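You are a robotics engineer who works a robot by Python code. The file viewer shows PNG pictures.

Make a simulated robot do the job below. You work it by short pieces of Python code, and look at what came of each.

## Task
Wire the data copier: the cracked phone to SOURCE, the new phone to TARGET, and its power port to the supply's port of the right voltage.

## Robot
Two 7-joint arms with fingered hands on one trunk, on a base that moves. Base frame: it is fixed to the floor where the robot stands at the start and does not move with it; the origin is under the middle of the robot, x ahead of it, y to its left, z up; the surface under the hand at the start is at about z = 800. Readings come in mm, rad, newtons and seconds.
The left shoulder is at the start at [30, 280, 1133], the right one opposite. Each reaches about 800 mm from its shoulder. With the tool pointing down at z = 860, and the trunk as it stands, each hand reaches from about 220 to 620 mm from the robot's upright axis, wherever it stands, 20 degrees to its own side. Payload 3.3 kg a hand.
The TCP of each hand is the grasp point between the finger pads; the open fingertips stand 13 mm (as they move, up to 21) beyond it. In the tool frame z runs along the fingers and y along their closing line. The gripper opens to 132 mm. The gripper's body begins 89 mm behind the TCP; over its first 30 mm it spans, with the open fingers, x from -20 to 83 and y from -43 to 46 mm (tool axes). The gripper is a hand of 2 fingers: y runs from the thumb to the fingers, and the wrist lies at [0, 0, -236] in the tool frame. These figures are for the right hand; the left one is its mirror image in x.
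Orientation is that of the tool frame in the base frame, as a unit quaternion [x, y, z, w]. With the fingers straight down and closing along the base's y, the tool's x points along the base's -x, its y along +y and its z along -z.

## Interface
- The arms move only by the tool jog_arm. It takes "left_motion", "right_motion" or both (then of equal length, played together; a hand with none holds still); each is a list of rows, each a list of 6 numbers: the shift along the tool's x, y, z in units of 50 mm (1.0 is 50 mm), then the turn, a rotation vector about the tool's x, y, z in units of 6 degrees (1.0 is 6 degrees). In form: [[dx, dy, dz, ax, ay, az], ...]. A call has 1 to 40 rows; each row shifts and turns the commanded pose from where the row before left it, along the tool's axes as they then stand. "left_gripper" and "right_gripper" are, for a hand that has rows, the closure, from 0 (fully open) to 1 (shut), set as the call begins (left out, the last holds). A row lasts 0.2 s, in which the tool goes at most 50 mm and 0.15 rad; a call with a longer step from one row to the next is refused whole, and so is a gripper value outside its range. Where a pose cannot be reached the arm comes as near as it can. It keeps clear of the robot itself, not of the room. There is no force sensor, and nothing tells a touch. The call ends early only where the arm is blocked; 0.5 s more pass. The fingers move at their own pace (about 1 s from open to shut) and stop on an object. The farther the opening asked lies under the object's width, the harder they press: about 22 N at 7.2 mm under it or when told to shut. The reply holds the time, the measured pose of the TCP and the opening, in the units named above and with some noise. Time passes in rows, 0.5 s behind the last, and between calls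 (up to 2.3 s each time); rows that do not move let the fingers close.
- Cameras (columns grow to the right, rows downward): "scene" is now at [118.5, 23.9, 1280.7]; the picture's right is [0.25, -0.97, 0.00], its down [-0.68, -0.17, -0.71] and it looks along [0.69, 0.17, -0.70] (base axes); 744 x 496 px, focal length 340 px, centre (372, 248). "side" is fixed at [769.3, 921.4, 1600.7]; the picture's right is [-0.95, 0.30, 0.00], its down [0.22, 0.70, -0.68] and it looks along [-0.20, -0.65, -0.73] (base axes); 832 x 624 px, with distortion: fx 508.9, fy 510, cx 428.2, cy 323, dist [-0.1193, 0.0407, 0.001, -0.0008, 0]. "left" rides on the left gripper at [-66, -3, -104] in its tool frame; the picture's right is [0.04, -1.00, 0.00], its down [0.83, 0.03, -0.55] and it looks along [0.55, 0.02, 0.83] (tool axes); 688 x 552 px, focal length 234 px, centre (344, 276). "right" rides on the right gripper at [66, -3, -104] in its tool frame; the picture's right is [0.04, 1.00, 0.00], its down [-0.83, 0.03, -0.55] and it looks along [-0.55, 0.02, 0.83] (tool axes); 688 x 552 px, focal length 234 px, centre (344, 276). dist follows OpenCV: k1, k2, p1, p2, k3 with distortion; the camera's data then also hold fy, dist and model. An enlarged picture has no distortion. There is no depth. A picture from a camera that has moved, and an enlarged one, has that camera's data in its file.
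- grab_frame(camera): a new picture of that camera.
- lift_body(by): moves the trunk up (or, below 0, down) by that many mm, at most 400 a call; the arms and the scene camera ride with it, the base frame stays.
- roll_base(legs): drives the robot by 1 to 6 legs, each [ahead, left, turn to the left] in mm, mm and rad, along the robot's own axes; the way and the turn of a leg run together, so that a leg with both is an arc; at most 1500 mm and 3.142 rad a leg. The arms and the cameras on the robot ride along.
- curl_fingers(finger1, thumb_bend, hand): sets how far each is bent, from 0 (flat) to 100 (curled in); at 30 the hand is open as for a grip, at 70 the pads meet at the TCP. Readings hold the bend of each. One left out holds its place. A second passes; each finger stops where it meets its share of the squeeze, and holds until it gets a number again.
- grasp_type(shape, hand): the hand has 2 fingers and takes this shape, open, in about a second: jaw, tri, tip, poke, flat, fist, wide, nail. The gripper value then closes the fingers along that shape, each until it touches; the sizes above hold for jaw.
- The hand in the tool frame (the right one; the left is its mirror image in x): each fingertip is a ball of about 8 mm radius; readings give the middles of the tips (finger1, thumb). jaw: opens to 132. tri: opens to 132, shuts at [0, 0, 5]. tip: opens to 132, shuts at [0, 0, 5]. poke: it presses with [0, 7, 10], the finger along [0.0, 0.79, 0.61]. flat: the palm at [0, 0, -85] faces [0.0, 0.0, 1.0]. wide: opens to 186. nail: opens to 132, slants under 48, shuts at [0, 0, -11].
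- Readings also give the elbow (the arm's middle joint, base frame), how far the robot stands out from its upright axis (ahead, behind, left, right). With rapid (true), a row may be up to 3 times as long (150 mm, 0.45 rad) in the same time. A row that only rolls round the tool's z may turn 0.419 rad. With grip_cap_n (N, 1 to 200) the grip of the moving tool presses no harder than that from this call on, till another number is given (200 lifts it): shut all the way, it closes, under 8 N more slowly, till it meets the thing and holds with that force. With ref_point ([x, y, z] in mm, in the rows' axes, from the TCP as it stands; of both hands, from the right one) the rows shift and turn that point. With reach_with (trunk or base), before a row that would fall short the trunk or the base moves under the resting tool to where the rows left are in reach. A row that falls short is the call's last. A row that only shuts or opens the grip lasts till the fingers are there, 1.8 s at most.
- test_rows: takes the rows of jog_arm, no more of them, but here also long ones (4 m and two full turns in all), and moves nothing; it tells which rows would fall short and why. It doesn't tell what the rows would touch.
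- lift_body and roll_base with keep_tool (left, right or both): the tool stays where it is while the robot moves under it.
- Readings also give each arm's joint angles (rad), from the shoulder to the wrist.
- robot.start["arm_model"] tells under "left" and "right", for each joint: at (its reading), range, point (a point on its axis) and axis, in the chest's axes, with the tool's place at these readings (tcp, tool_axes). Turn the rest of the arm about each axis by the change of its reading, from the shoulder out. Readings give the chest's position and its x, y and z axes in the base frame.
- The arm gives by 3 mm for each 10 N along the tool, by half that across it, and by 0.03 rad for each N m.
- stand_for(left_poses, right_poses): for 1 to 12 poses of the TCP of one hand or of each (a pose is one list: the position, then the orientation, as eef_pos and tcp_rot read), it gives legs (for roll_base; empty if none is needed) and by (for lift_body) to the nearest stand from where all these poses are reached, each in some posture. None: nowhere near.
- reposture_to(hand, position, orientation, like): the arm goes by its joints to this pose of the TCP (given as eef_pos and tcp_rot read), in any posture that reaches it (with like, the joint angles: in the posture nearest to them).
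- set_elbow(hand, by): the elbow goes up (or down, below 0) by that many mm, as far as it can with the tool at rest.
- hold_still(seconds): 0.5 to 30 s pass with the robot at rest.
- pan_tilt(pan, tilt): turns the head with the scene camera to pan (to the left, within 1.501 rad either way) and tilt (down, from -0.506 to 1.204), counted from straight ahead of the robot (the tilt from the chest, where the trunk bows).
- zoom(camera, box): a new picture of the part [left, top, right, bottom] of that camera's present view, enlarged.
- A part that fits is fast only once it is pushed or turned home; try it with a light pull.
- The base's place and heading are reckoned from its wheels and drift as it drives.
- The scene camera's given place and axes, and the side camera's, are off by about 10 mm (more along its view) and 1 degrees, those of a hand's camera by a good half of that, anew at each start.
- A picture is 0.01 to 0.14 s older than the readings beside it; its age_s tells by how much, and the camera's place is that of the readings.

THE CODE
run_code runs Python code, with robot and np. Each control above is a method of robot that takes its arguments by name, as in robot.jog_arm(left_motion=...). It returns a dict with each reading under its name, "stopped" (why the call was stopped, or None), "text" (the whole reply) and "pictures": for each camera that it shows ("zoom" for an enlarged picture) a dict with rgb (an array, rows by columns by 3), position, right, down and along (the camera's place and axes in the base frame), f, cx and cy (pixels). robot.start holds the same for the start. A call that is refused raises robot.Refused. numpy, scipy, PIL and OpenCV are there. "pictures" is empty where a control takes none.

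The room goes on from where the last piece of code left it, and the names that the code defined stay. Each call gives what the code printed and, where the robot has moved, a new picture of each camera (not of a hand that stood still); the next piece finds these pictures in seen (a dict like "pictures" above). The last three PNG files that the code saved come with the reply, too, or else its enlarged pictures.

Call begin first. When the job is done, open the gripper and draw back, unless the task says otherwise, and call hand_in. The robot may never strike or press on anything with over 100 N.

Request:
begin()

```text
The code runs in /workdir/runs/start0.
t: 0.0
left_eef_pos: [350.0, 212.2, 1108.2]
left_tcp_rot: [0.0, 1.0, 0.001, -0.001]
left_opening: 131.9
left_shape: jaw
left_bend: [30.0, 30.0]
left_fingertips: [[-0.3, 74.0, 4.8], [-0.2, -75.0, 5.0]]
left_joint angles: [2.688, 0.328, -2.068, 1.667, -1.461, 0.974, -2.014]
left_elbow: [180.2, 348.6, 1376.9]
right_eef_pos: [398.3, -99.3, 1145.7]
right_tcp_rot: [0.0, 1.0, -0.001, -0.001]
right_opening: 132.1
right_shape: jaw
right_bend: [30.0, 30.0]
right_fingertips: [[0.4, 73.5, 5.2], [-0.7, -74.0, 4.0]]
right_joint angles: [2.702, -0.297, -2.536, 1.025, -1.286, 1.513, 0.949]
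right_elbow: [178.8, -179.9, 1365.2]
trunk travel left (down, up): [-414.0, 346.0]
robot x, y, heading: [-1.0, -5.2, -0.0]
stands out: [446.0, 280.0, 421.0, 344.0]
chest position: [13.7, 0.7, 1132.2]
chest axes: [[0.9988, 0.0, -0.0494], [0.0, 1.0, -0.0009], [0.0494, 0.0009, 0.9988]]
head pan, tilt: [0.25, 0.777]
at 0 s; pictures: scene, right, left, side
```

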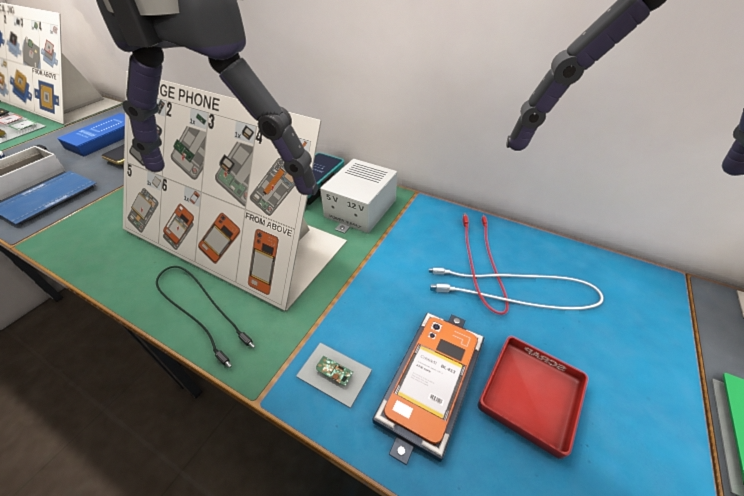

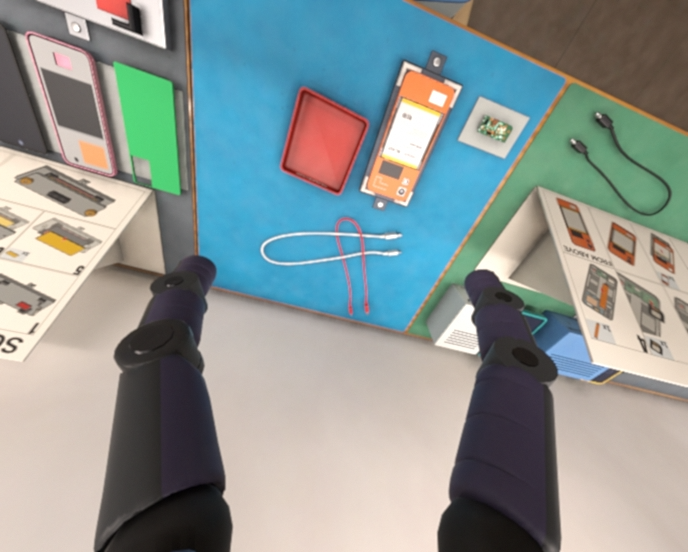

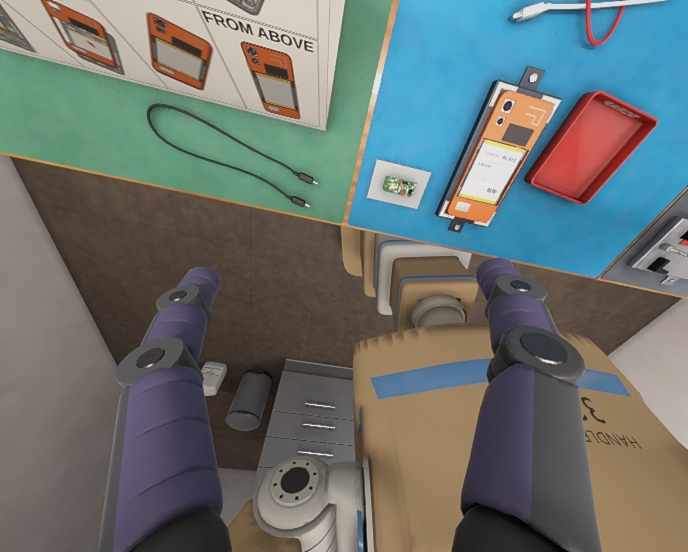

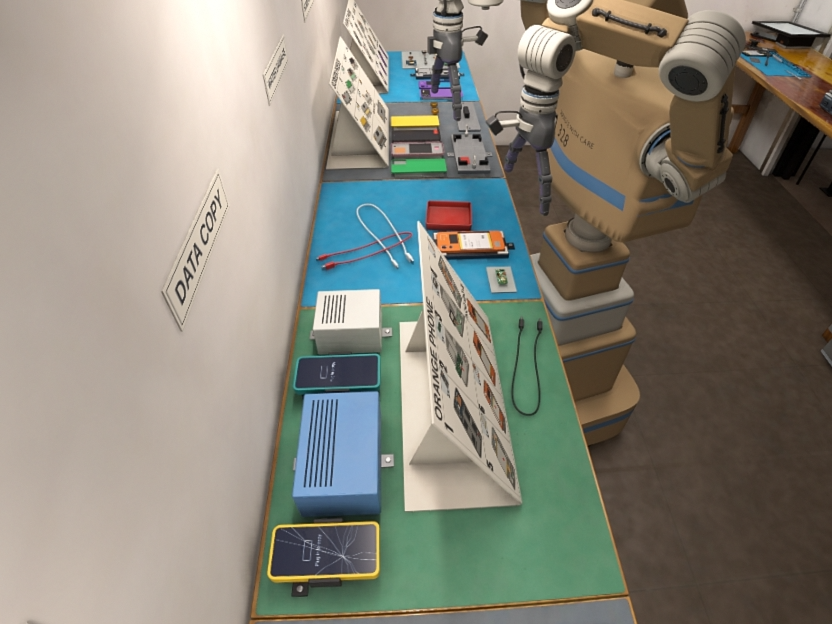

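```python
print(robot.start.keys())
for k,v in robot.start['pictures'].items():
    print(k,{a:b for a,b in v.items() if a!='rgb'})
r=robot.zoom(camera='side',box=[240,270,540,610])
r=robot.zoom(camera='scene',box=[290,130,420,250])
r=robot.zoom(camera='scene',box=[410,190,620,330])
```

```text
dict_keys(['stopped', 'text', 't', 'left_eef_pos', 'left_tcp_rot', 'left_opening', 'left_shape', 'left_bend', 'left_fingertips', 'left_joint angles', 'left_elbow', 'right_eef_pos', 'right_tcp_rot', 'right_opening', 'right_shape', 'right_bend', 'right_fingertips', 'right_joint angles', 'right_elbow', 'trunk travel left (down, up)', 'robot x, y, heading', 'stands out', 'chest position', 'chest axes', 'head pan, tilt', 'pictures', 'arm_model'])
scene {'position': array([ 118.5,   23.9, 1280.7]), 'right': array([ 0.2463, -0.9692,  0.    ]), 'down': array([-0.6822, -0.1734, -0.7103]), 'along': array([ 0.6884,  0.175 , -0.7039]), 'f': 339.8, 'cx': 372.0, 'cy': 248.0, 'age_s': 0.045}
right {'position': array([ 329.9, -102.1, 1251.2]), 'right': array([-0.04  ,  0.9992, -0.0018]), 'down': array([0.833 , 0.0343, 0.5522]), 'along': array([ 0.5518,  0.0207, -0.8338]), 'f': 233.7, 'cx': 344.0, 'cy': 276.0, 'age_s': 0.029}
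left {'position': array([ 417.1,  211.1, 1211.6]), 'right': array([-0.0407, -0.9992,  0.0013]), 'down': array([-0.8325,  0.0347,  0.553 ]), 'along': array([-0.5526,  0.0215, -0.8332]), 'f': 233.7, 'cx': 344.0, 'cy': 276.0, 'age_s': 0.031}
side {'position': array([ 769.3,  921.4, 1600.7]), 'right': array([-0.9548,  0.2972,  0.    ]), 'down': array([ 0.2174,  0.6984, -0.6819]), 'along': array([-0.2027, -0.6511, -0.7314]), 'f': 508.9, 'cx': 428.2, 'cy': 323.0, 'fy': 510.0, 'dist': array([-0.1193,  0.0407,  0.001 , -0.0008,  0.    ]), 'model': 'radial', 'age_s': 0.027}
at 0 s; pictures: 002_zoom.png, 003_zoom.png, 004_zoom.png
```

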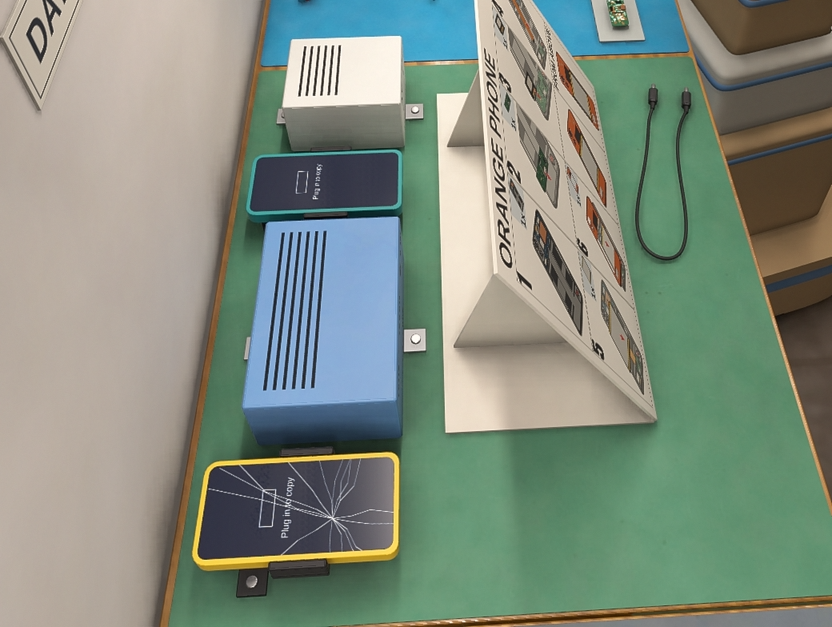

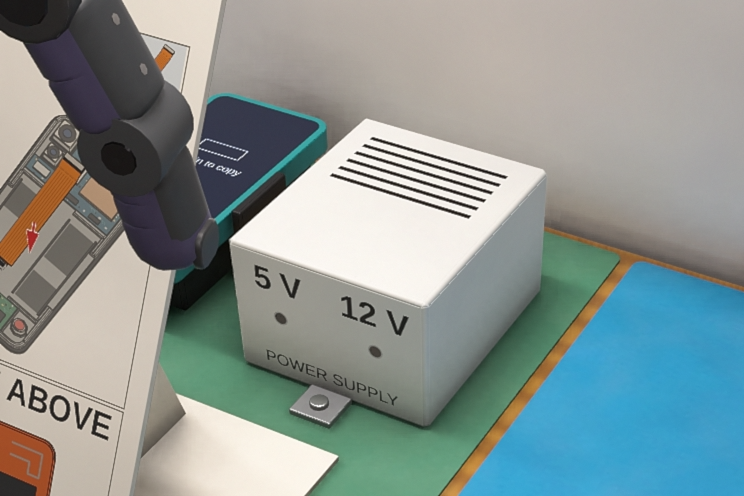

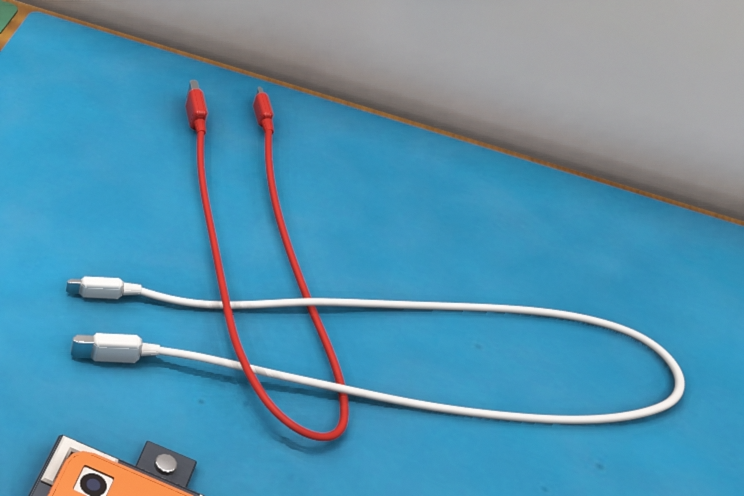

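```python
import cv2
from scipy.spatial.transform import Rotation as Rot
from PIL import Image
np.set_printoptions(precision=1,suppress=True,linewidth=150)
def ray(p,u,v):
    if 'dist' in p:
        K=np.array([[p['f'],0,p['cx']],[0,p['fy'],p['cy']],[0,0,1]])
        x,y=cv2.undistortPoints(np.array([[[u,v]]],float),K,np.array(p['dist']))[0,0]
    else:
        x=(u-p['cx'])/p['f']; y=(v-p['cy'])/p['f']
    d=p['along']+x*p['right']+y*p['down']
    return np.array(p['position']),d/np.linalg.norm(d)
def onz(p,u,v,z=800):
    o,d=ray(p,u,v); return o+d*(z-o[2])/d[2]
def proj(p,X):
    d=np.array(X)-p['position']
    x=d@p['right']/(d@p['along']); y=d@p['down']/(d@p['along'])
    if 'dist' in p:
        k1,k2,p1,p2,k3=p['dist']; r2=x*x+y*y
        g=1+k1*r2+k2*r2*r2
        x,y=x*g+2*p1*x*y+p2*(r2+2*x*x),y*g+p1*(r2+2*y*y)+2*p2*x*y
        return np.array([p['cx']+p['f']*x,p['cy']+p['fy']*y])
    return np.array([p['cx']+p['f']*x,p['cy']+p['f']*y])
def tri(obs):
    A=np.zeros((3,3));b=np.zeros(3)
    for p,u,v in obs:
        o,d=ray(p,u,v);M=np.eye(3)-np.outer(d,d);A+=M;b+=M@o
    X=np.linalg.solve(A,b)
    res=[np.linalg.norm(np.cross(X-ray(p,u,v)[0],ray(p,u,v)[1])) for p,u,v in obs]
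    return X,np.array(res)
S0=robot.start['pictures']
sd=S0['side'];sc=S0['scene']
for n,uv in dict(front_far=(543,300),front_near=(627,596),back_far=(302,308),back_near=(253,616),base1=(400,322),base2=(406,509),base3=(521,503),blk1=(521,320),blk2=(540,322),red1=(318,259),red2=(322,268),wh1=(397,267),wh2=(413,262),screw=(388,332),screw2=(388,461),screw3=(300,589)).items():
    print(n,onz(sd,*uv))
for n,uv in dict(front_corner=(258,403),back_corner=(417,192),front_l=(12,246),standR=(286,309),standL=(123,229),baseR=(347,241),blk1=(229,367),blk2=(254,349),red1=(465,212),red2=(484,214),wh1=(429,270),wh2=(431,287),screw=(342,228)).items():
    print('sc',n,onz(sc,*uv))
print(tri([(sd,419,221),(sc,321,119)]))
print(tri([(sd,388,332),(sc,342,228)]))
print(tri([(sd,543,300),(sc,258,403)]))
print(robot.start['arm_model'])
r=robot.zoom(camera='scene',box=[195,320,275,380])
r=robot.zoom(camera='scene',box=[440,200,510,245])
r=robot.zoom(camera='scene',box=[415,255,485,300])
```

```text
front_far [278.3 217.9 800. ]
front_near [429.7 823.1 800. ]
back_far [802.2  81.4 800. ]
back_near [960.6 684.7 800. ]
base1 [604.6 187.7 800. ]
base2 [704.1 591.2 800. ]
base3 [521.6 638.5 800. ]
blk1 [352.2 260.  800. ]
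blk2 [315.  277.8 800. ]
red1 [742.  -76.8 800. ]
red2 [737.9 -40.1 800. ]
wh1 [564.4  11.1 800. ]
wh2 [522.6   4.8 800. ]
screw [636.4 208.1 800. ]
screw2 [710.5 498.8 800. ]
screw3 [888.8 665.9 800. ]
sc front_corner [256.3 220.8 800. ]
sc back_corner [801.2  85.5 800. ]
sc front_l [414.9 850.2 800. ]
sc standR [409.7 248.9 800. ]
sc standL [513.7 671.6 800. ]
sc baseR [595.8 198.2 800. ]
sc blk1 [293.  287.4 800. ]
sc blk2 [328.7 265.6 800. ]
sc red1 [751.7 -31.1 800. ]
sc red2 [754.9 -72.6 800. ]
sc wh1 [558.   24.7 800. ]
sc wh2 [518.1  15.8 800. ]
sc screw [631.7 220.5 800. ]
(array([ 564. ,  211.6, 1069.6]), array([1.7, 1.7]))
(array([633.9, 216.7, 803.5]), array([5.4, 5.4]))
(array([266.2, 217.8, 793.5]), array([9.9, 9.9]))
{'left': {'at': [2.68693, 0.32777, -2.06874, 1.66644, -1.46119, 0.97459, -2.01463], 'range': [[-1.15192, 2.96706], [-0.40143, 2.56563], [-2.56563, 2.56563], [0.03491, 2.51327], [-1.46608, 1.46608], [-2.00713, 2.00713], [-3.00197, 3.00197]], 'point': [[16.1, 213.2, 1.0], [16.1, 279.2, 1.1], [52.2, 307.3, 75.5], [152.0, 349.2, 250.5], [266.3, 186.0, 267.6], [321.2, 211.2, 230.6], [324.0, 211.3, 175.7]], 'axis': [[0.0, -1.0, -0.0009], [-0.8999, -0.0004, 0.436], [-0.4128, -0.3213, -0.8523], [0.7236, 0.4527, -0.5211], [-0.4637, -0.2404, -0.8527], [-0.4291, 0.903, -0.0212], [-0.0516, -0.001, 0.9987]], 'slides': [False, False, False, False, False, False, False], 'tcp': [333.4, 211.4, -5.4], 'tool_axes': [[-0.9987, -0.0002, -0.0516], [-0.0003, 1.0, 0.001], [0.0516, 0.001, -0.9987]]}, 'right': {'at': [2.70125, -0.29688, -2.53666, 1.02468, -1.28613, 1.5132, 0.94911], 'range': [[-1.15192, 2.96706], [-0.40143, 2.56563], [-2.56563, 2.56563], [0.03491, 2.51327], [-1.46608, 1.46608], [-2.00713, 2.00713], [-3.00197, 3.00197]], 'point': [[16.1, -215.2, 0.6], [16.1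, -281.2, 0.6], [51.5, -255.7, 76.3], [153.1, -180.8, 238.8], [308.7, -59.7, 271.9], [366.3, -100.8, 270.8], [369.1, -100.9, 215.9]], 'axis': [[0.0, -1.0, -0.0009], [0.906, 0.0004, -0.4232], [0.4047, 0.2917, 0.8667], [-0.6172, 0.7865, 0.0234], [-0.0046, -0.0334, 0.9994], [0.5818, 0.8128, 0.0298], [0.0515, -0.0002, -0.9987]], 'slides': [False, False, False, False, False, False, False], 'tcp': [378.5, -100.9, 34.8], 'tool_axes': [[-0.9987, 0.0003, -0.0515], [0.0003, 1.0, -0.0001], [0.0515, -0.0002, -0.9987]]}}
at 0 s; pictures: 005_zoom.png, 006_zoom.png, 007_zoom.png
```

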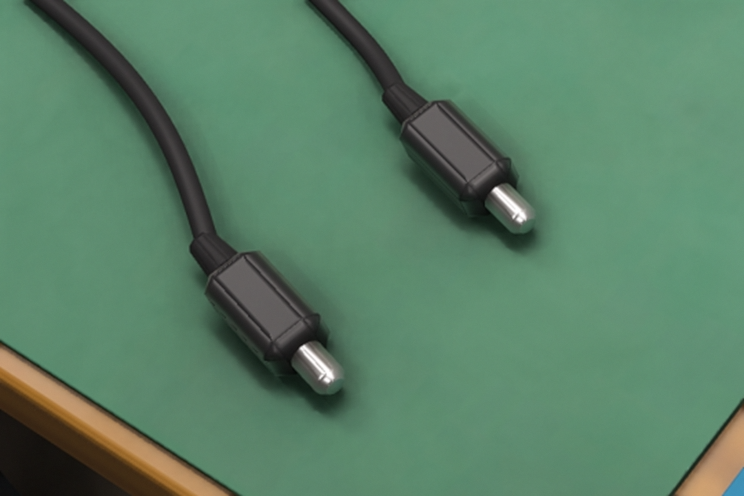

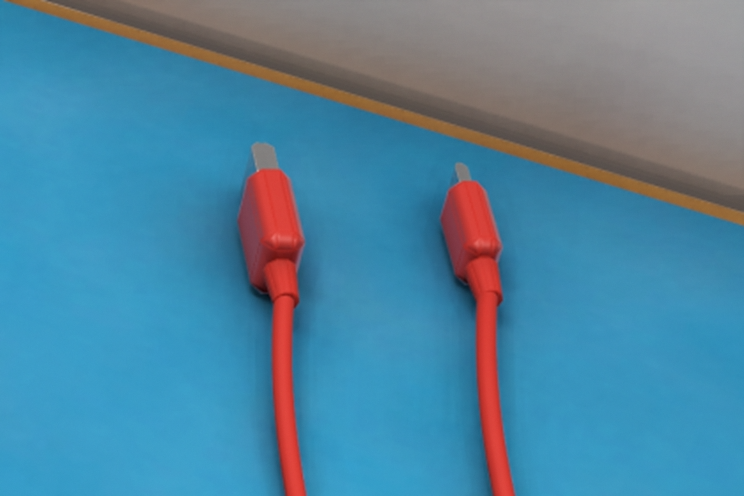

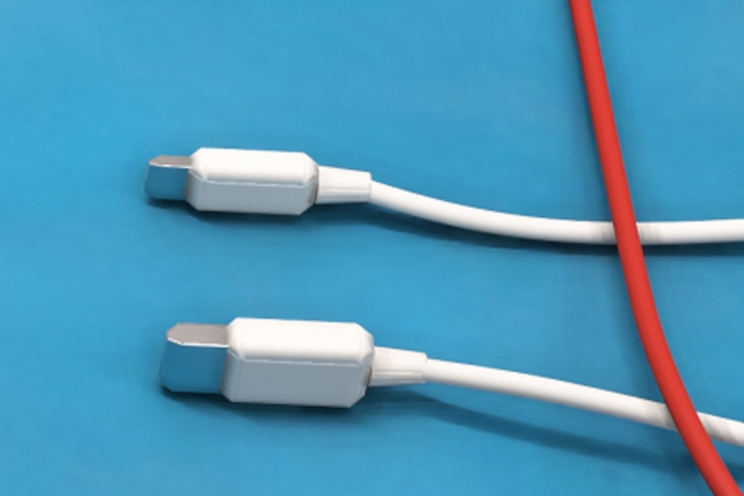

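```python
r=robot.lift_body(by=250)
print(r['text'])
r=robot.pan_tilt(pan=0.9,tilt=0.85)
print(r['text'])
print(onz(sc,195,395,0),onz(sc,60,298,0))
```

```text
t: 3.5
left_eef_pos: [350.6, 212.6, 1357.2]
left_tcp_rot: [0.0, 1.0, 0.0, -0.001]
left_opening: 131.9
left_shape: jaw
left_bend: [30.0, 30.0]
left_fingertips: [[-0.3, 74.0, 4.8], [-0.2, -75.0, 5.0]]
left_joint angles: [2.632, 0.302, -2.1, 1.614, -1.461, 0.981, -2.056]
left_elbow: [170.6, 342.2, 1623.2]
right_eef_pos: [398.0, -99.0, 1395.8]
right_tcp_rot: [0.0, 1.0, -0.002, -0.001]
right_opening: 132.1
right_shape: jaw
right_bend: [30.0, 30.0]
right_fingertips: [[0.4, 73.5, 5.2], [-0.7, -74.0, 4.0]]
right_joint angles: [2.672, -0.262, -2.55, 1.077, -1.042, 1.497, 1.168]
right_elbow: [168.5, -187.5, 1618.6]
trunk travel left (down, up): [-664.0, 96.0]
robot x, y, heading: [-1.0, -5.2, -0.0]
stands out: [444.0, 280.0, 415.0, 343.0]
chest position: [5.3, 1.5, 1381.3]
chest axes: [[1.0, 0.0, -0.0047], [0.0, 1.0, -0.0007], [0.0047, 0.0007, 1.0]]
head pan, tilt: [0.25, 0.777]
t: 4.9
left_eef_pos: [350.7, 212.7, 1357.5]
left_tcp_rot: [0.0, 1.0, 0.0, -0.001]
left_opening: 131.9
left_shape: jaw
left_bend: [30.0, 30.0]
left_fingertips: [[-0.3, 74.0, 4.8], [-0.2, -75.0, 5.0]]
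left_joint angles: [2.634, 0.3, -2.101, 1.613, -1.463, 0.981, -2.058]
left_elbow: [170.6, 342.2, 1623.2]
right_eef_pos: [397.1, -98.9, 1396.7]
right_tcp_rot: [0.0, 1.0, -0.002, -0.001]
right_opening: 132.1
right_shape: jaw
right_bend: [30.0, 30.0]
right_fingertips: [[0.4, 73.5, 5.2], [-0.7, -74.0, 4.0]]
right_joint angles: [2.672, -0.267, -2.555, 1.072, -1.037, 1.503, 1.169]
right_elbow: [168.2, -186.5, 1616.8]
trunk travel left (down, up): [-664.0, 96.0]
robot x, y, heading: [-1.0, -5.2, -0.0]
stands out: [444.0, 280.0, 415.0, 343.0]
chest position: [5.3, 1.7, 1381.4]
chest axes: [[1.0, 0.0, -0.0047], [0.0, 1.0, -0.0008], [0.0047, 0.0008, 1.0]]
head pan, tilt: [0.901, 0.85]
[454.1 789.9   0. ] [ 691.8 1670.5    0. ]
at 5 s; pictures: scene, right, left, side
```

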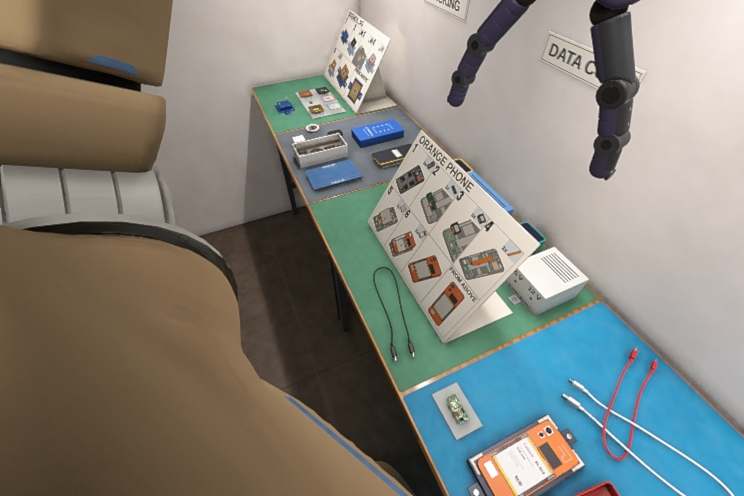

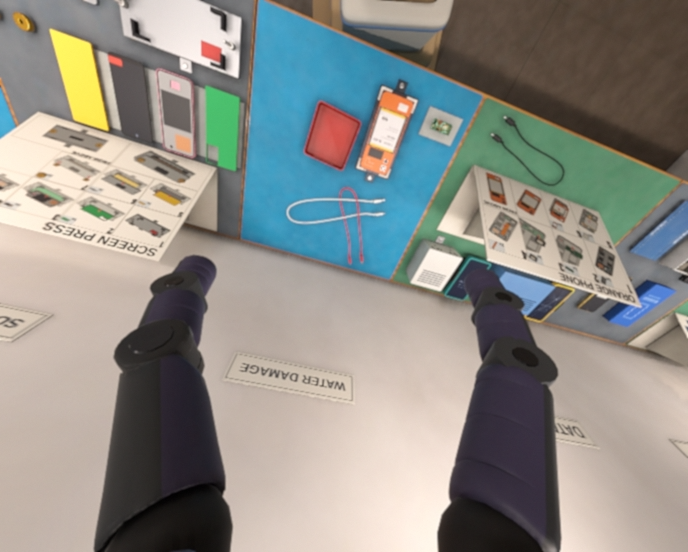

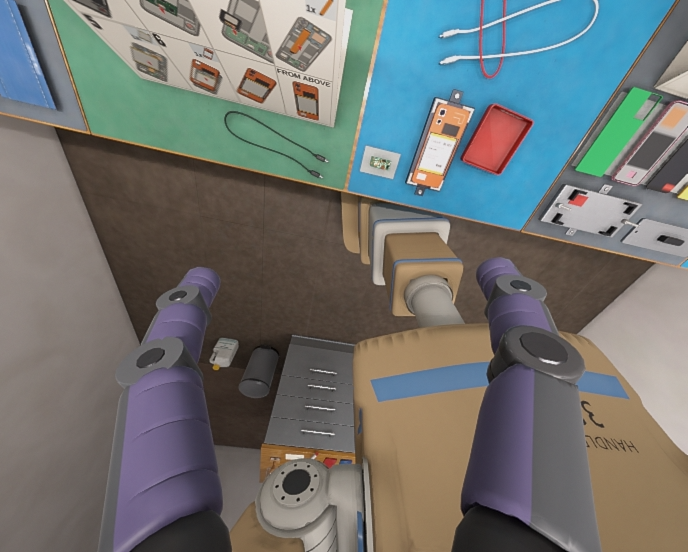

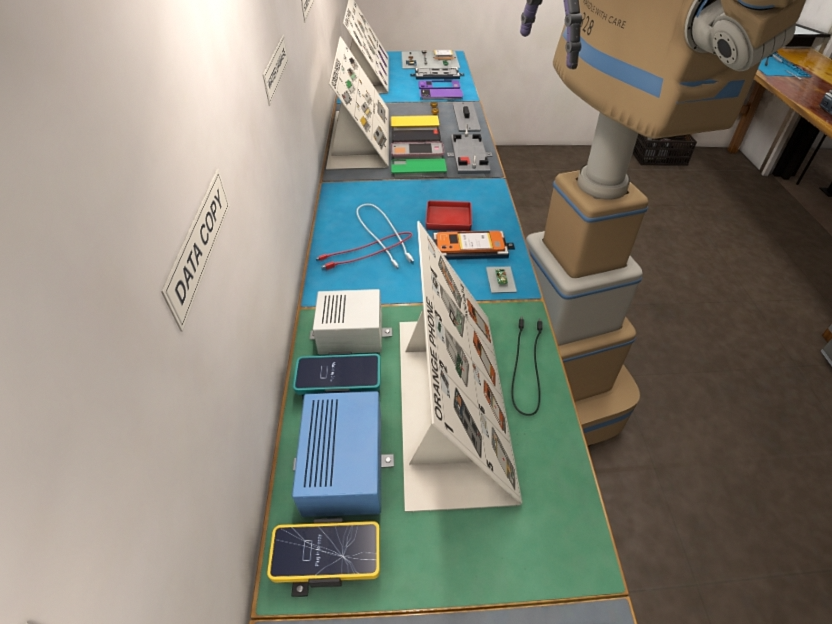

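```python
import time
TH=np.radians(-14.15)
RT=Rot.from_euler('z',TH).as_matrix()   # table->base
def T(X): return RT.T@np.array(X,float)
def B(X): return RT@np.array(X,float)
last={}
def upd(r):
    global last
    last=r
    if r.get('stopped'): print('STOPPED',r['stopped'])
    return r
def show(r=None):
    r=r or last
    for h in ('left','right'):
        R=RT.T@Rot.from_quat(r[h+'_tcp_rot']).as_matrix()
        print(h,'T',T(r[h+'_eef_pos']),'x',np.round(R[:,0],3).tolist(),'z',np.round(R[:,2],3).tolist(),'open',r[h+'_opening'],'q',r[h+'_joint angles'],'elb',T(r[h+'_elbow']))
    b=r['robot x, y, heading']
    print('t',r['t'],'base',T([b[0],b[1],0])[:2],round(np.degrees(b[2]-TH),2),'chest',T(r['chest position']),'travel',r['trunk travel left (down, up)'])
r=upd(robot.roll_base(legs=[[-60,15,0],[0,0,TH],[0,330,0]]))
show()
print(r['text'])
upd(robot.pan_tilt(pan=0.0,tilt=0.95))
```

```text
left T [ 287.2  540.6 1358.1] x [-1.0, -0.002, 0.002] z [-0.002, -0.002, -1.0] open 131.9 q [2.634, 0.304, -2.1, 1.616, -1.463, 0.981, -2.056] elb [ 107.8  666.1 1627.4]
right T [ 334.8  227.2 1397. ] x [-1.0, -0.0, 0.003] z [-0.003, -0.006, -1.0] open 132.1 q [2.672, -0.265, -2.555, 1.073, -1.038, 1.503, 1.169] elb [ 103.   139.7 1621.7]
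t 9.1 base [-61.4 326.6] -0.06 chest [ -57.7  327.2 1381.9] travel [-663.0, 98.0]
t: 9.1
left_eef_pos: [410.6, 454.0, 1358.1]
left_tcp_rot: [0.122, 0.993, -0.001, -0.001]
left_opening: 131.9
left_shape: jaw
left_bend: [30.0, 30.0]
left_fingertips: [[-0.3, 74.0, 4.8], [-0.2, -75.0, 5.0]]
left_joint angles: [2.634, 0.304, -2.1, 1.616, -1.463, 0.981, -2.056]
left_elbow: [267.4, 619.5, 1627.4]
right_eef_pos: [380.2, 138.5, 1397.0]
right_tcp_rot: [0.123, 0.992, -0.003, -0.002]
right_opening: 132.1
right_shape: jaw
right_bend: [30.0, 30.0]
right_fingertips: [[0.4, 73.5, 5.2], [-0.7, -74.0, 4.0]]
right_joint angles: [2.672, -0.265, -2.555, 1.073, -1.038, 1.503, 1.169]
right_elbow: [134.0, 110.3, 1621.7]
trunk travel left (down, up): [-663.0, 98.0]
robot x, y, heading: [20.3, 331.7, -0.248]
stands out: [444.0, 286.0, 417.0, 342.0]
chest position: [24.0, 331.4, 1381.9]
chest axes: [[0.9701, -0.2428, -0.0047], [0.2428, 0.9701, -0.0016], [0.0049, 0.0004, 1.0]]
head pan, tilt: [0.901, 0.85]
at 11 s; pictures: scene, right, left, side
```

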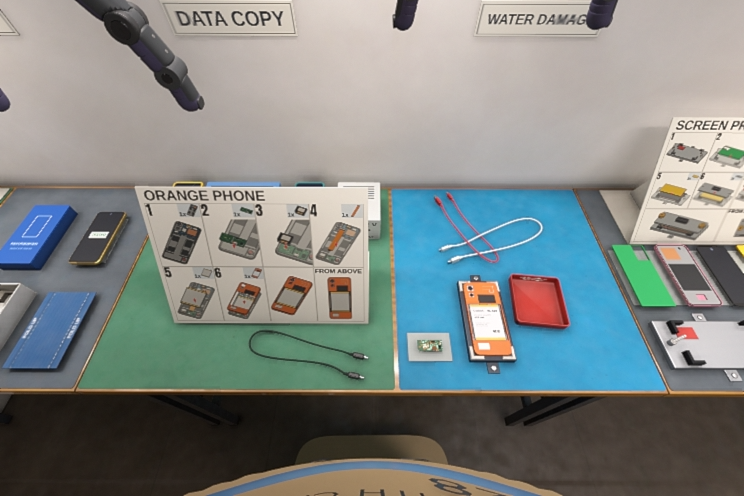

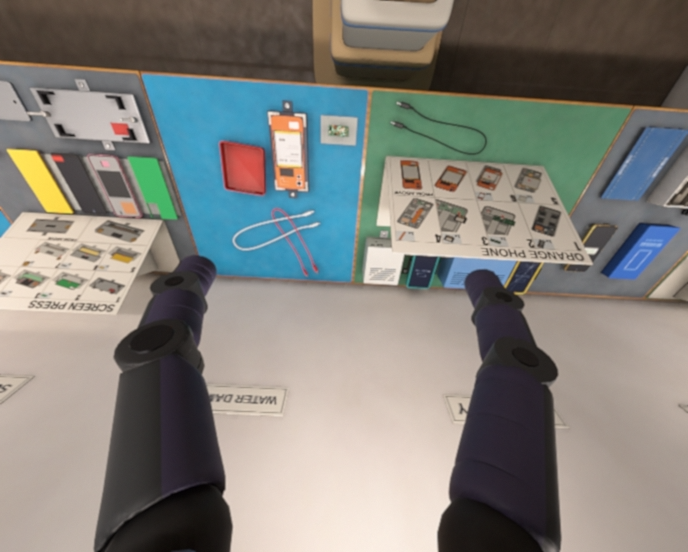

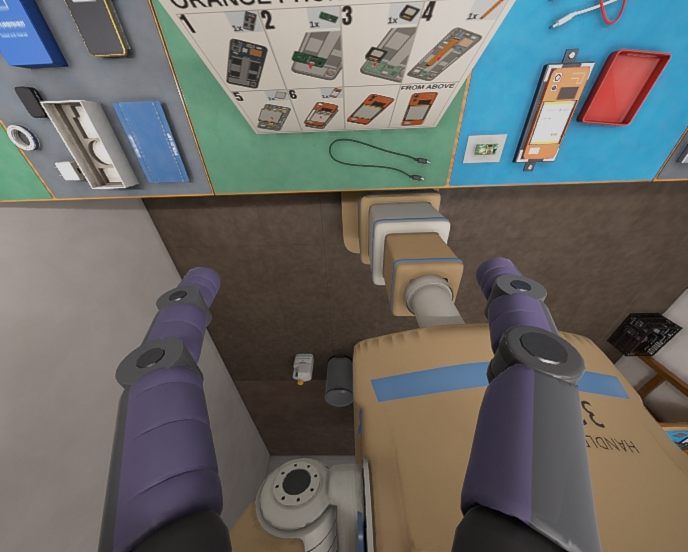

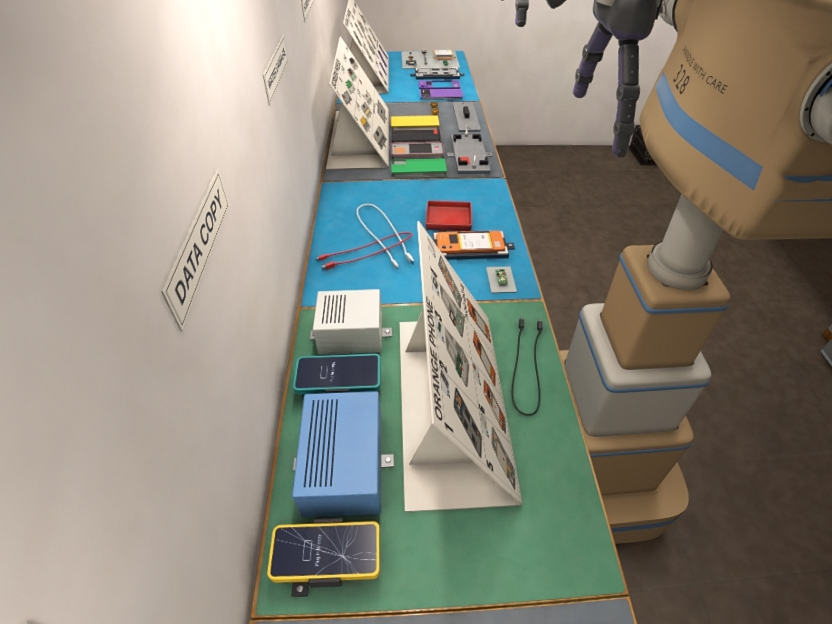

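```python
S1=dict(seen); sc=S1['scene']
pts=dict(fl=(77,391),fm=(397,392),fr=(668,393),bm=(390,189),br=(571,189),standBL=(176,323),standBR=(368,324),whiteloop=(543,226),wh1=(439,250),wh2=(447,262),red1=(435,196),red2=(446,193),redloop=(496,263),trayBL=(510,274),trayBR=(558,278),trayFR=(570,328),fixtop=(475,274),fixL=(458,281),greenplate=(613,245),blk1=(369,357),blk2=(365,378),blkloop=(250,345))
for n,uv in pts.items(): print(n,T(onz(sc,*uv)))
for n,uv in dict(legL=(238,424),legR=(506,425)).items(): print(n,T(onz(sc,*uv,z=0)))
for z in (150,250,300): print('base',z,T(onz(sc,305,440,z)),T(onz(sc,440,440,z)))
print('topR',[ (T(a),b) for a,b in [tri([(S1['side'],419,221),(sc,367,187),(S0['scene'],321,119)])]])
print('topL',[ (T(a),b) for a,b in [tri([(S1['side'],432,427),(sc,135,186)])]])
for n,uv in dict(b1=(400,322),b2=(406,509),b3=(521,503),tri1=(412,462),tri2=(406,352),sp1=(326,169),sp2=(388,167),bl=(322,182),blf=(506,178)).items(): print(n,T(onz(S1['side'],*uv)))
r=robot.zoom(camera='side',box=[520,230,760,560])
r=robot.zoom(camera='side',box=[370,300,540,520])
```

```text
fl [191.9 911.4 800. ]
fm [191.4 276.  800. ]
fr [ 190.6 -261.1  800. ]
bm [754.5 273.7 800. ]
br [ 756.  -259.3  800. ]
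standBL [335.4 762.9 800. ]
standBR [334.  334.8 800. ]
whiteloop [ 615.7 -136.3  800. ]
wh1 [535.6 154.1 800. ]
wh2 [498.9 138.1 800. ]
red1 [726.5 144.2 800. ]
red2 [738.7 110.9 800. ]
redloop [496.3  15.8 800. ]
trayBL [464.3 -11.8 800. ]
trayBR [ 453.3 -125.8  800. ]
trayFR [ 325.6 -112.1  800. ]
fixtop [464.1  74.  800. ]
fixL [444.3 118.4 800. ]
greenplate [ 552.6 -299.9  800. ]
blk1 [260.6 332.  800. ]
blk2 [218.  339.8 800. ]
blkloop [285.8 587.5 800. ]
legL [245.3 860.6   0. ]
legR [ 243.9 -210.     0. ]
base 150 [174.5 560.6 150. ] [175.4  85.9 150. ]
base 250 [164.2 543.4 250. ] [165.1 103.5 250. ]
base 300 [159.1 534.8 300. ] [159.9 112.3 300. ]
topR [(array([ 493.1,  338.8, 1068.1]), array([3.1, 4. , 4. ]))]
topL [(array([ 494.4,  761.8, 1070.2]), array([5.1, 5.1]))]
b1 [540.3 329.8 800. ]
b2 [538.3 745.4 800. ]
b3 [349.7 746.6 800. ]
tri1 [525.6 661.5 800. ]
tri2 [529.5 414.3 800. ]
sp1 [ 756.8 -323.6  800. ]
sp2 [ 566.9 -321.6  800. ]
bl [ 761.9 -249.1  800. ]
blf [ 215.8 -240.2  800. ]
at 11 s; pictures: 014_zoom.png, 015_zoom.png
```

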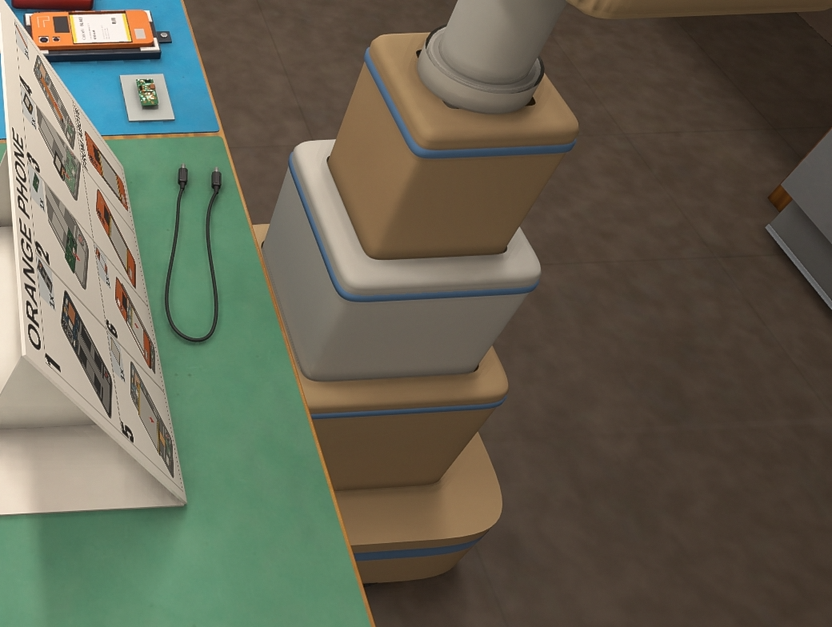

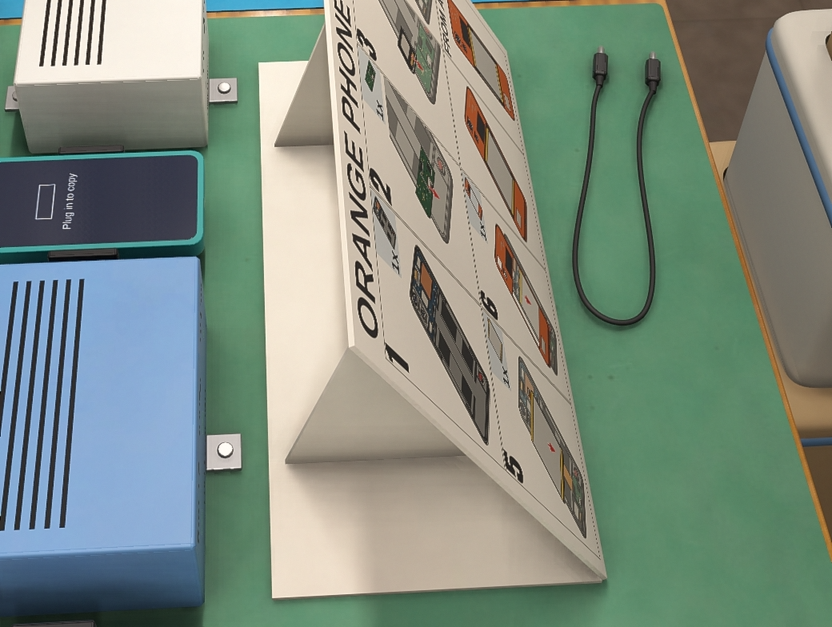

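```python
def ori(hand,yaw=0,tilt=0,roll=0):
    # camera behind, looking toward yaw (deg from +U); fingers tilted forward by tilt
    R0=np.diag([-1.,1,-1]) if hand=='right' else np.diag([1.,-1,-1])
    return Rot.from_euler('z',yaw,degrees=True).as_matrix()@Rot.from_euler('x',roll,degrees=True).as_matrix()@Rot.from_euler('y',-tilt,degrees=True).as_matrix()@R0
def pose(hand,r=None):
    r=r or last
    return T(r[hand+'_eef_pos']),RT.T@Rot.from_quat(r[hand+'_tcp_rot']).as_matrix()
def mkrows(p0,R0,wps,step=30,astep=6,n=None):
    rows=[];p=np.array(p0,float);R=R0.copy()
    for p1,R1 in wps:
        p1=np.array(p1,float); R1=R if R1 is None else R1
        w=Rot.from_matrix(R.T@R1).as_rotvec()
        k=n or max(1,int(np.ceil(max(np.linalg.norm(p1-p)/step,np.degrees(np.linalg.norm(w))/astep))))
        d=(p1-p)/k
        for i in range(k):
            rows.append(list(R.T@d/50)+list(np.degrees(w/k)/6))
            R=R@Rot.from_rotvec(w/k).as_matrix()
        p=p1
    return [[float(a) for a in r] for r in rows]
def test(hand,wps,step=40,astep=8):
    rows=mkrows(*pose(hand),wps,step,astep)
    r=robot.test_rows(**{hand+'_motion':rows}); print(r['text']); return r
def go(hand,wps,step=30,astep=6,grip=None,pad=0,**kw):
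    rows=mkrows(*pose(hand),wps,step,astep)+[[0.]*6]*pad
    while rows:
        a={hand+'_motion':rows[:40]}; rows=rows[40:]
        if grip is not None: a[hand+'_gripper']=grip
        r=upd(robot.jog_arm(**a,**kw))
        if r['stopped']: break
    return r
def rel(hand,d,step=10,grip=None,rot=None,astep=4,pad=0,**kw):
    p,R=pose(hand)
    R1=R if rot is None else Rot.from_rotvec(np.radians(rot)).as_matrix()@R
    return go(hand,[(p+np.array(d,float),R1)],step,astep,grip,pad,**kw)
def grip(hand,g,n=1,**kw):
    return upd(robot.jog_arm(**{hand+'_motion':[[0.]*6]*n,hand+'_gripper':g},**kw))
upd(robot.roll_base(legs=[[50,0,0]]))
upd(robot.lift_body(by=-150))
show()
test('right',[([400,200,1150],ori('right',60)),([470,255,1000],None),([470,255,880],None)])
```

```text
left T [ 335.3  538.9 1208.1] x [-1.0, -0.002, 0.002] z [-0.002, -0.002, -1.0] open 131.9 q [2.651, 0.316, -2.087, 1.641, -1.457, 0.976, -2.035] elb [ 159.   673.4 1474.9]
right T [ 384.2  226.2 1248.4] x [-1.0, -0.0, 0.001] z [-0.001, -0.004, -1.0] open 132.1 q [2.704, -0.244, -2.531, 1.114, -1.004, 1.478, 1.218] elb [ 154.1  131.2 1474.4]
t 14.7 base [-10.5 324.9] -0.12 chest [  -5.4  325.4 1232.7] travel [-513.0, 248.0]
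every row is in reach
right fingertips at the last pose, as now bent (base frame): [[463.0, 184.0, 874.0], [570.0, 81.0, 874.0]]
at 15 s; pictures: scene, right, left, side
```

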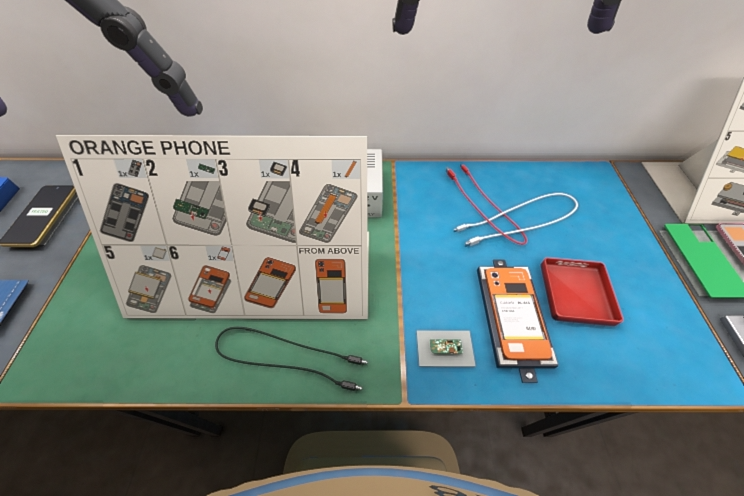

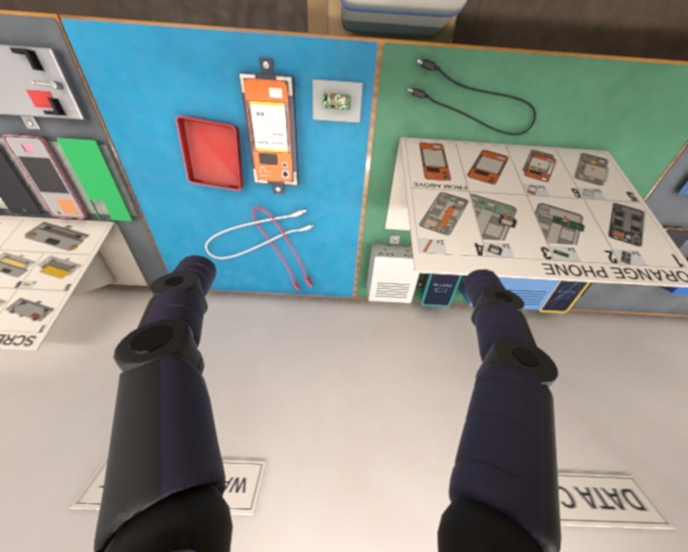

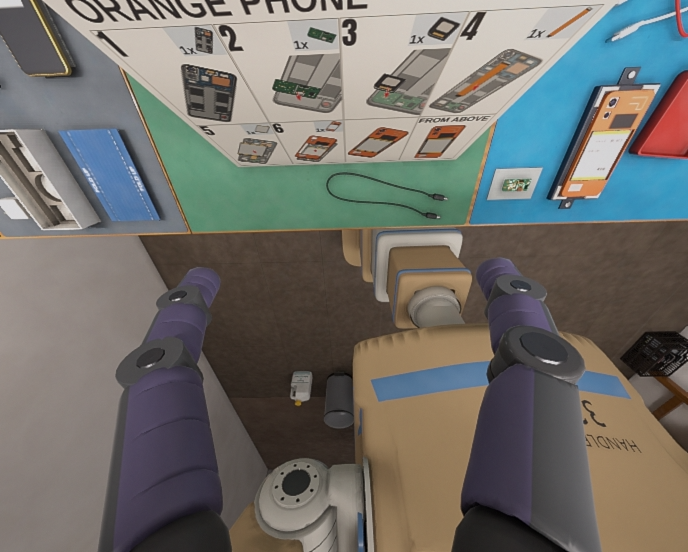

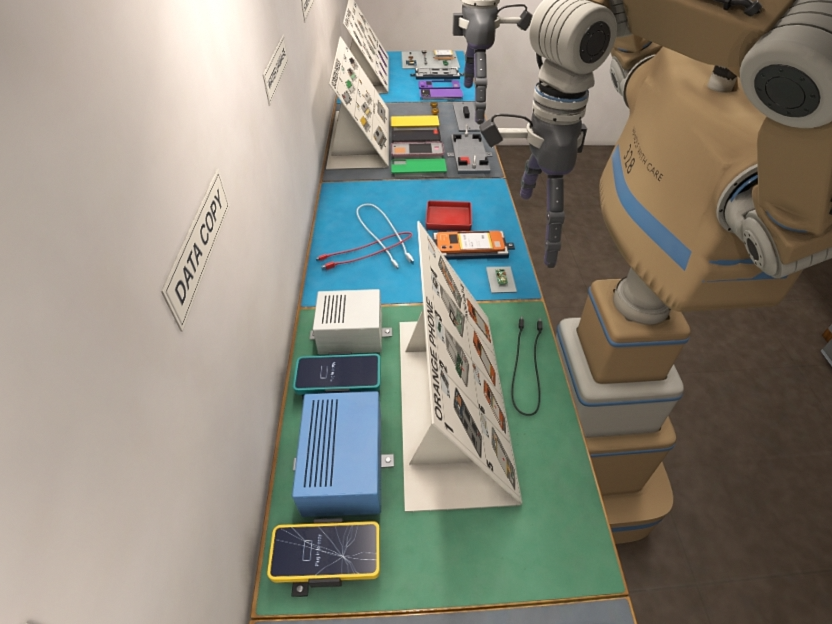

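```python
go('right',[([400,190,1150],ori('right',70)),([480,235,1000],None),([480,235,880],None)],grip=0.2)
show()
```

```text
left T [ 335.7  538.9 1208.1] x [-1.0, -0.002, 0.002] z [-0.002, -0.002, -1.0] open 131.9 q [2.655, 0.314, -2.087, 1.639, -1.461, 0.979, -2.039] elb [ 159.   673.4 1474.9]
right T [480.  235.3 879. ] x [-0.343, -0.939, 0.001] z [0.001, -0.001, -1.0] open 103.1 q [1.698, -0.251, -2.393, 0.759, -0.983, 0.656, -0.049] elb [ 287.7  134.3 1240.6]
t 19.7 base [-10.5 324.9] -0.12 chest [  -4.9  326.1 1231.9] travel [-513.0, 248.0]
at 20 s; pictures: scene, right, side
```

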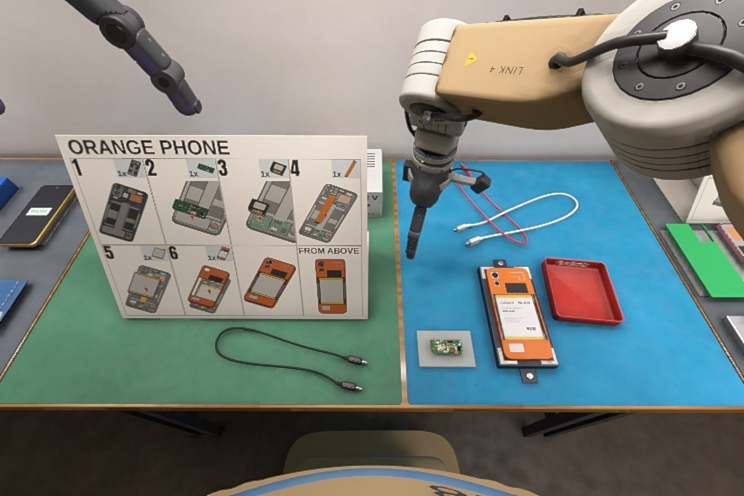

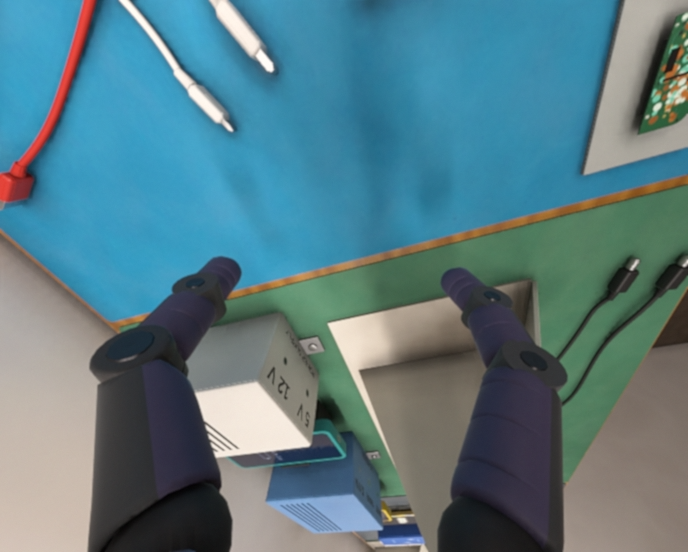

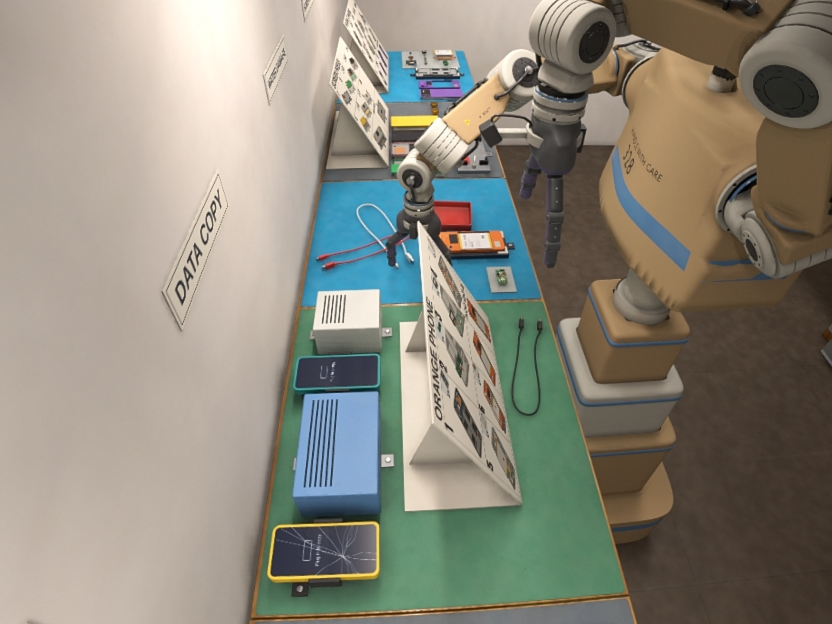

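```python
def zm(cam,box,name=None,flip=None):
    r=robot.zoom(camera=cam,box=[float(b) for b in box]); p=r['pictures']['zoom']
    if name:
        im=p['rgb']
        if flip or (flip is None and cam in('left','right')): im=im[::-1,::-1]
        Image.fromarray(np.ascontiguousarray(im)).save(name+'.png')
    return p
def zat(cam,X,w=120,name=None,pic=None,flip=None):
    p=pic or robot.grab_frame(camera=cam)['pictures'][cam]
    u,v=proj(p,B(X)); H,W=p['rgb'].shape[:2]; h=w*H/W
    u=np.clip(u,w/2,W-w/2); v=np.clip(v,h/2,H-h/2)
    return zm(cam,[u-w/2,v-h/2,u+w/2,v+h/2],name,flip)
zm('right',[170,0,310,140],'a')
go('right',[([480,262,850],ori('right',70,8))])
show()
zat('right',[578,650,830],100,'b')
zat('right',[578,450,830],120,'c')
```

```text
left T [ 335.9  538.8 1208. ] x [-1.0, -0.002, 0.002] z [-0.002, -0.002, -1.0] open 131.9 q [2.656, 0.312, -2.091, 1.635, -1.461, 0.981, -2.042] elb [ 155.8  671.  1473.8]
right T [478.7 261.  851.4] x [-0.339, -0.93, -0.141] z [0.051, 0.132, -0.99] open 103.1 q [1.614, -0.131, -2.178, 0.857, -0.944, 0.417, -0.079] elb [ 293.7  106.2 1222.9]
t 21.3 base [-10.5 324.9] -0.12 chest [  -3.1  326.2 1230.5] travel [-513.0, 248.0]
at 21 s; pictures: scene, right, side, a.png, b.png, c.png
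```

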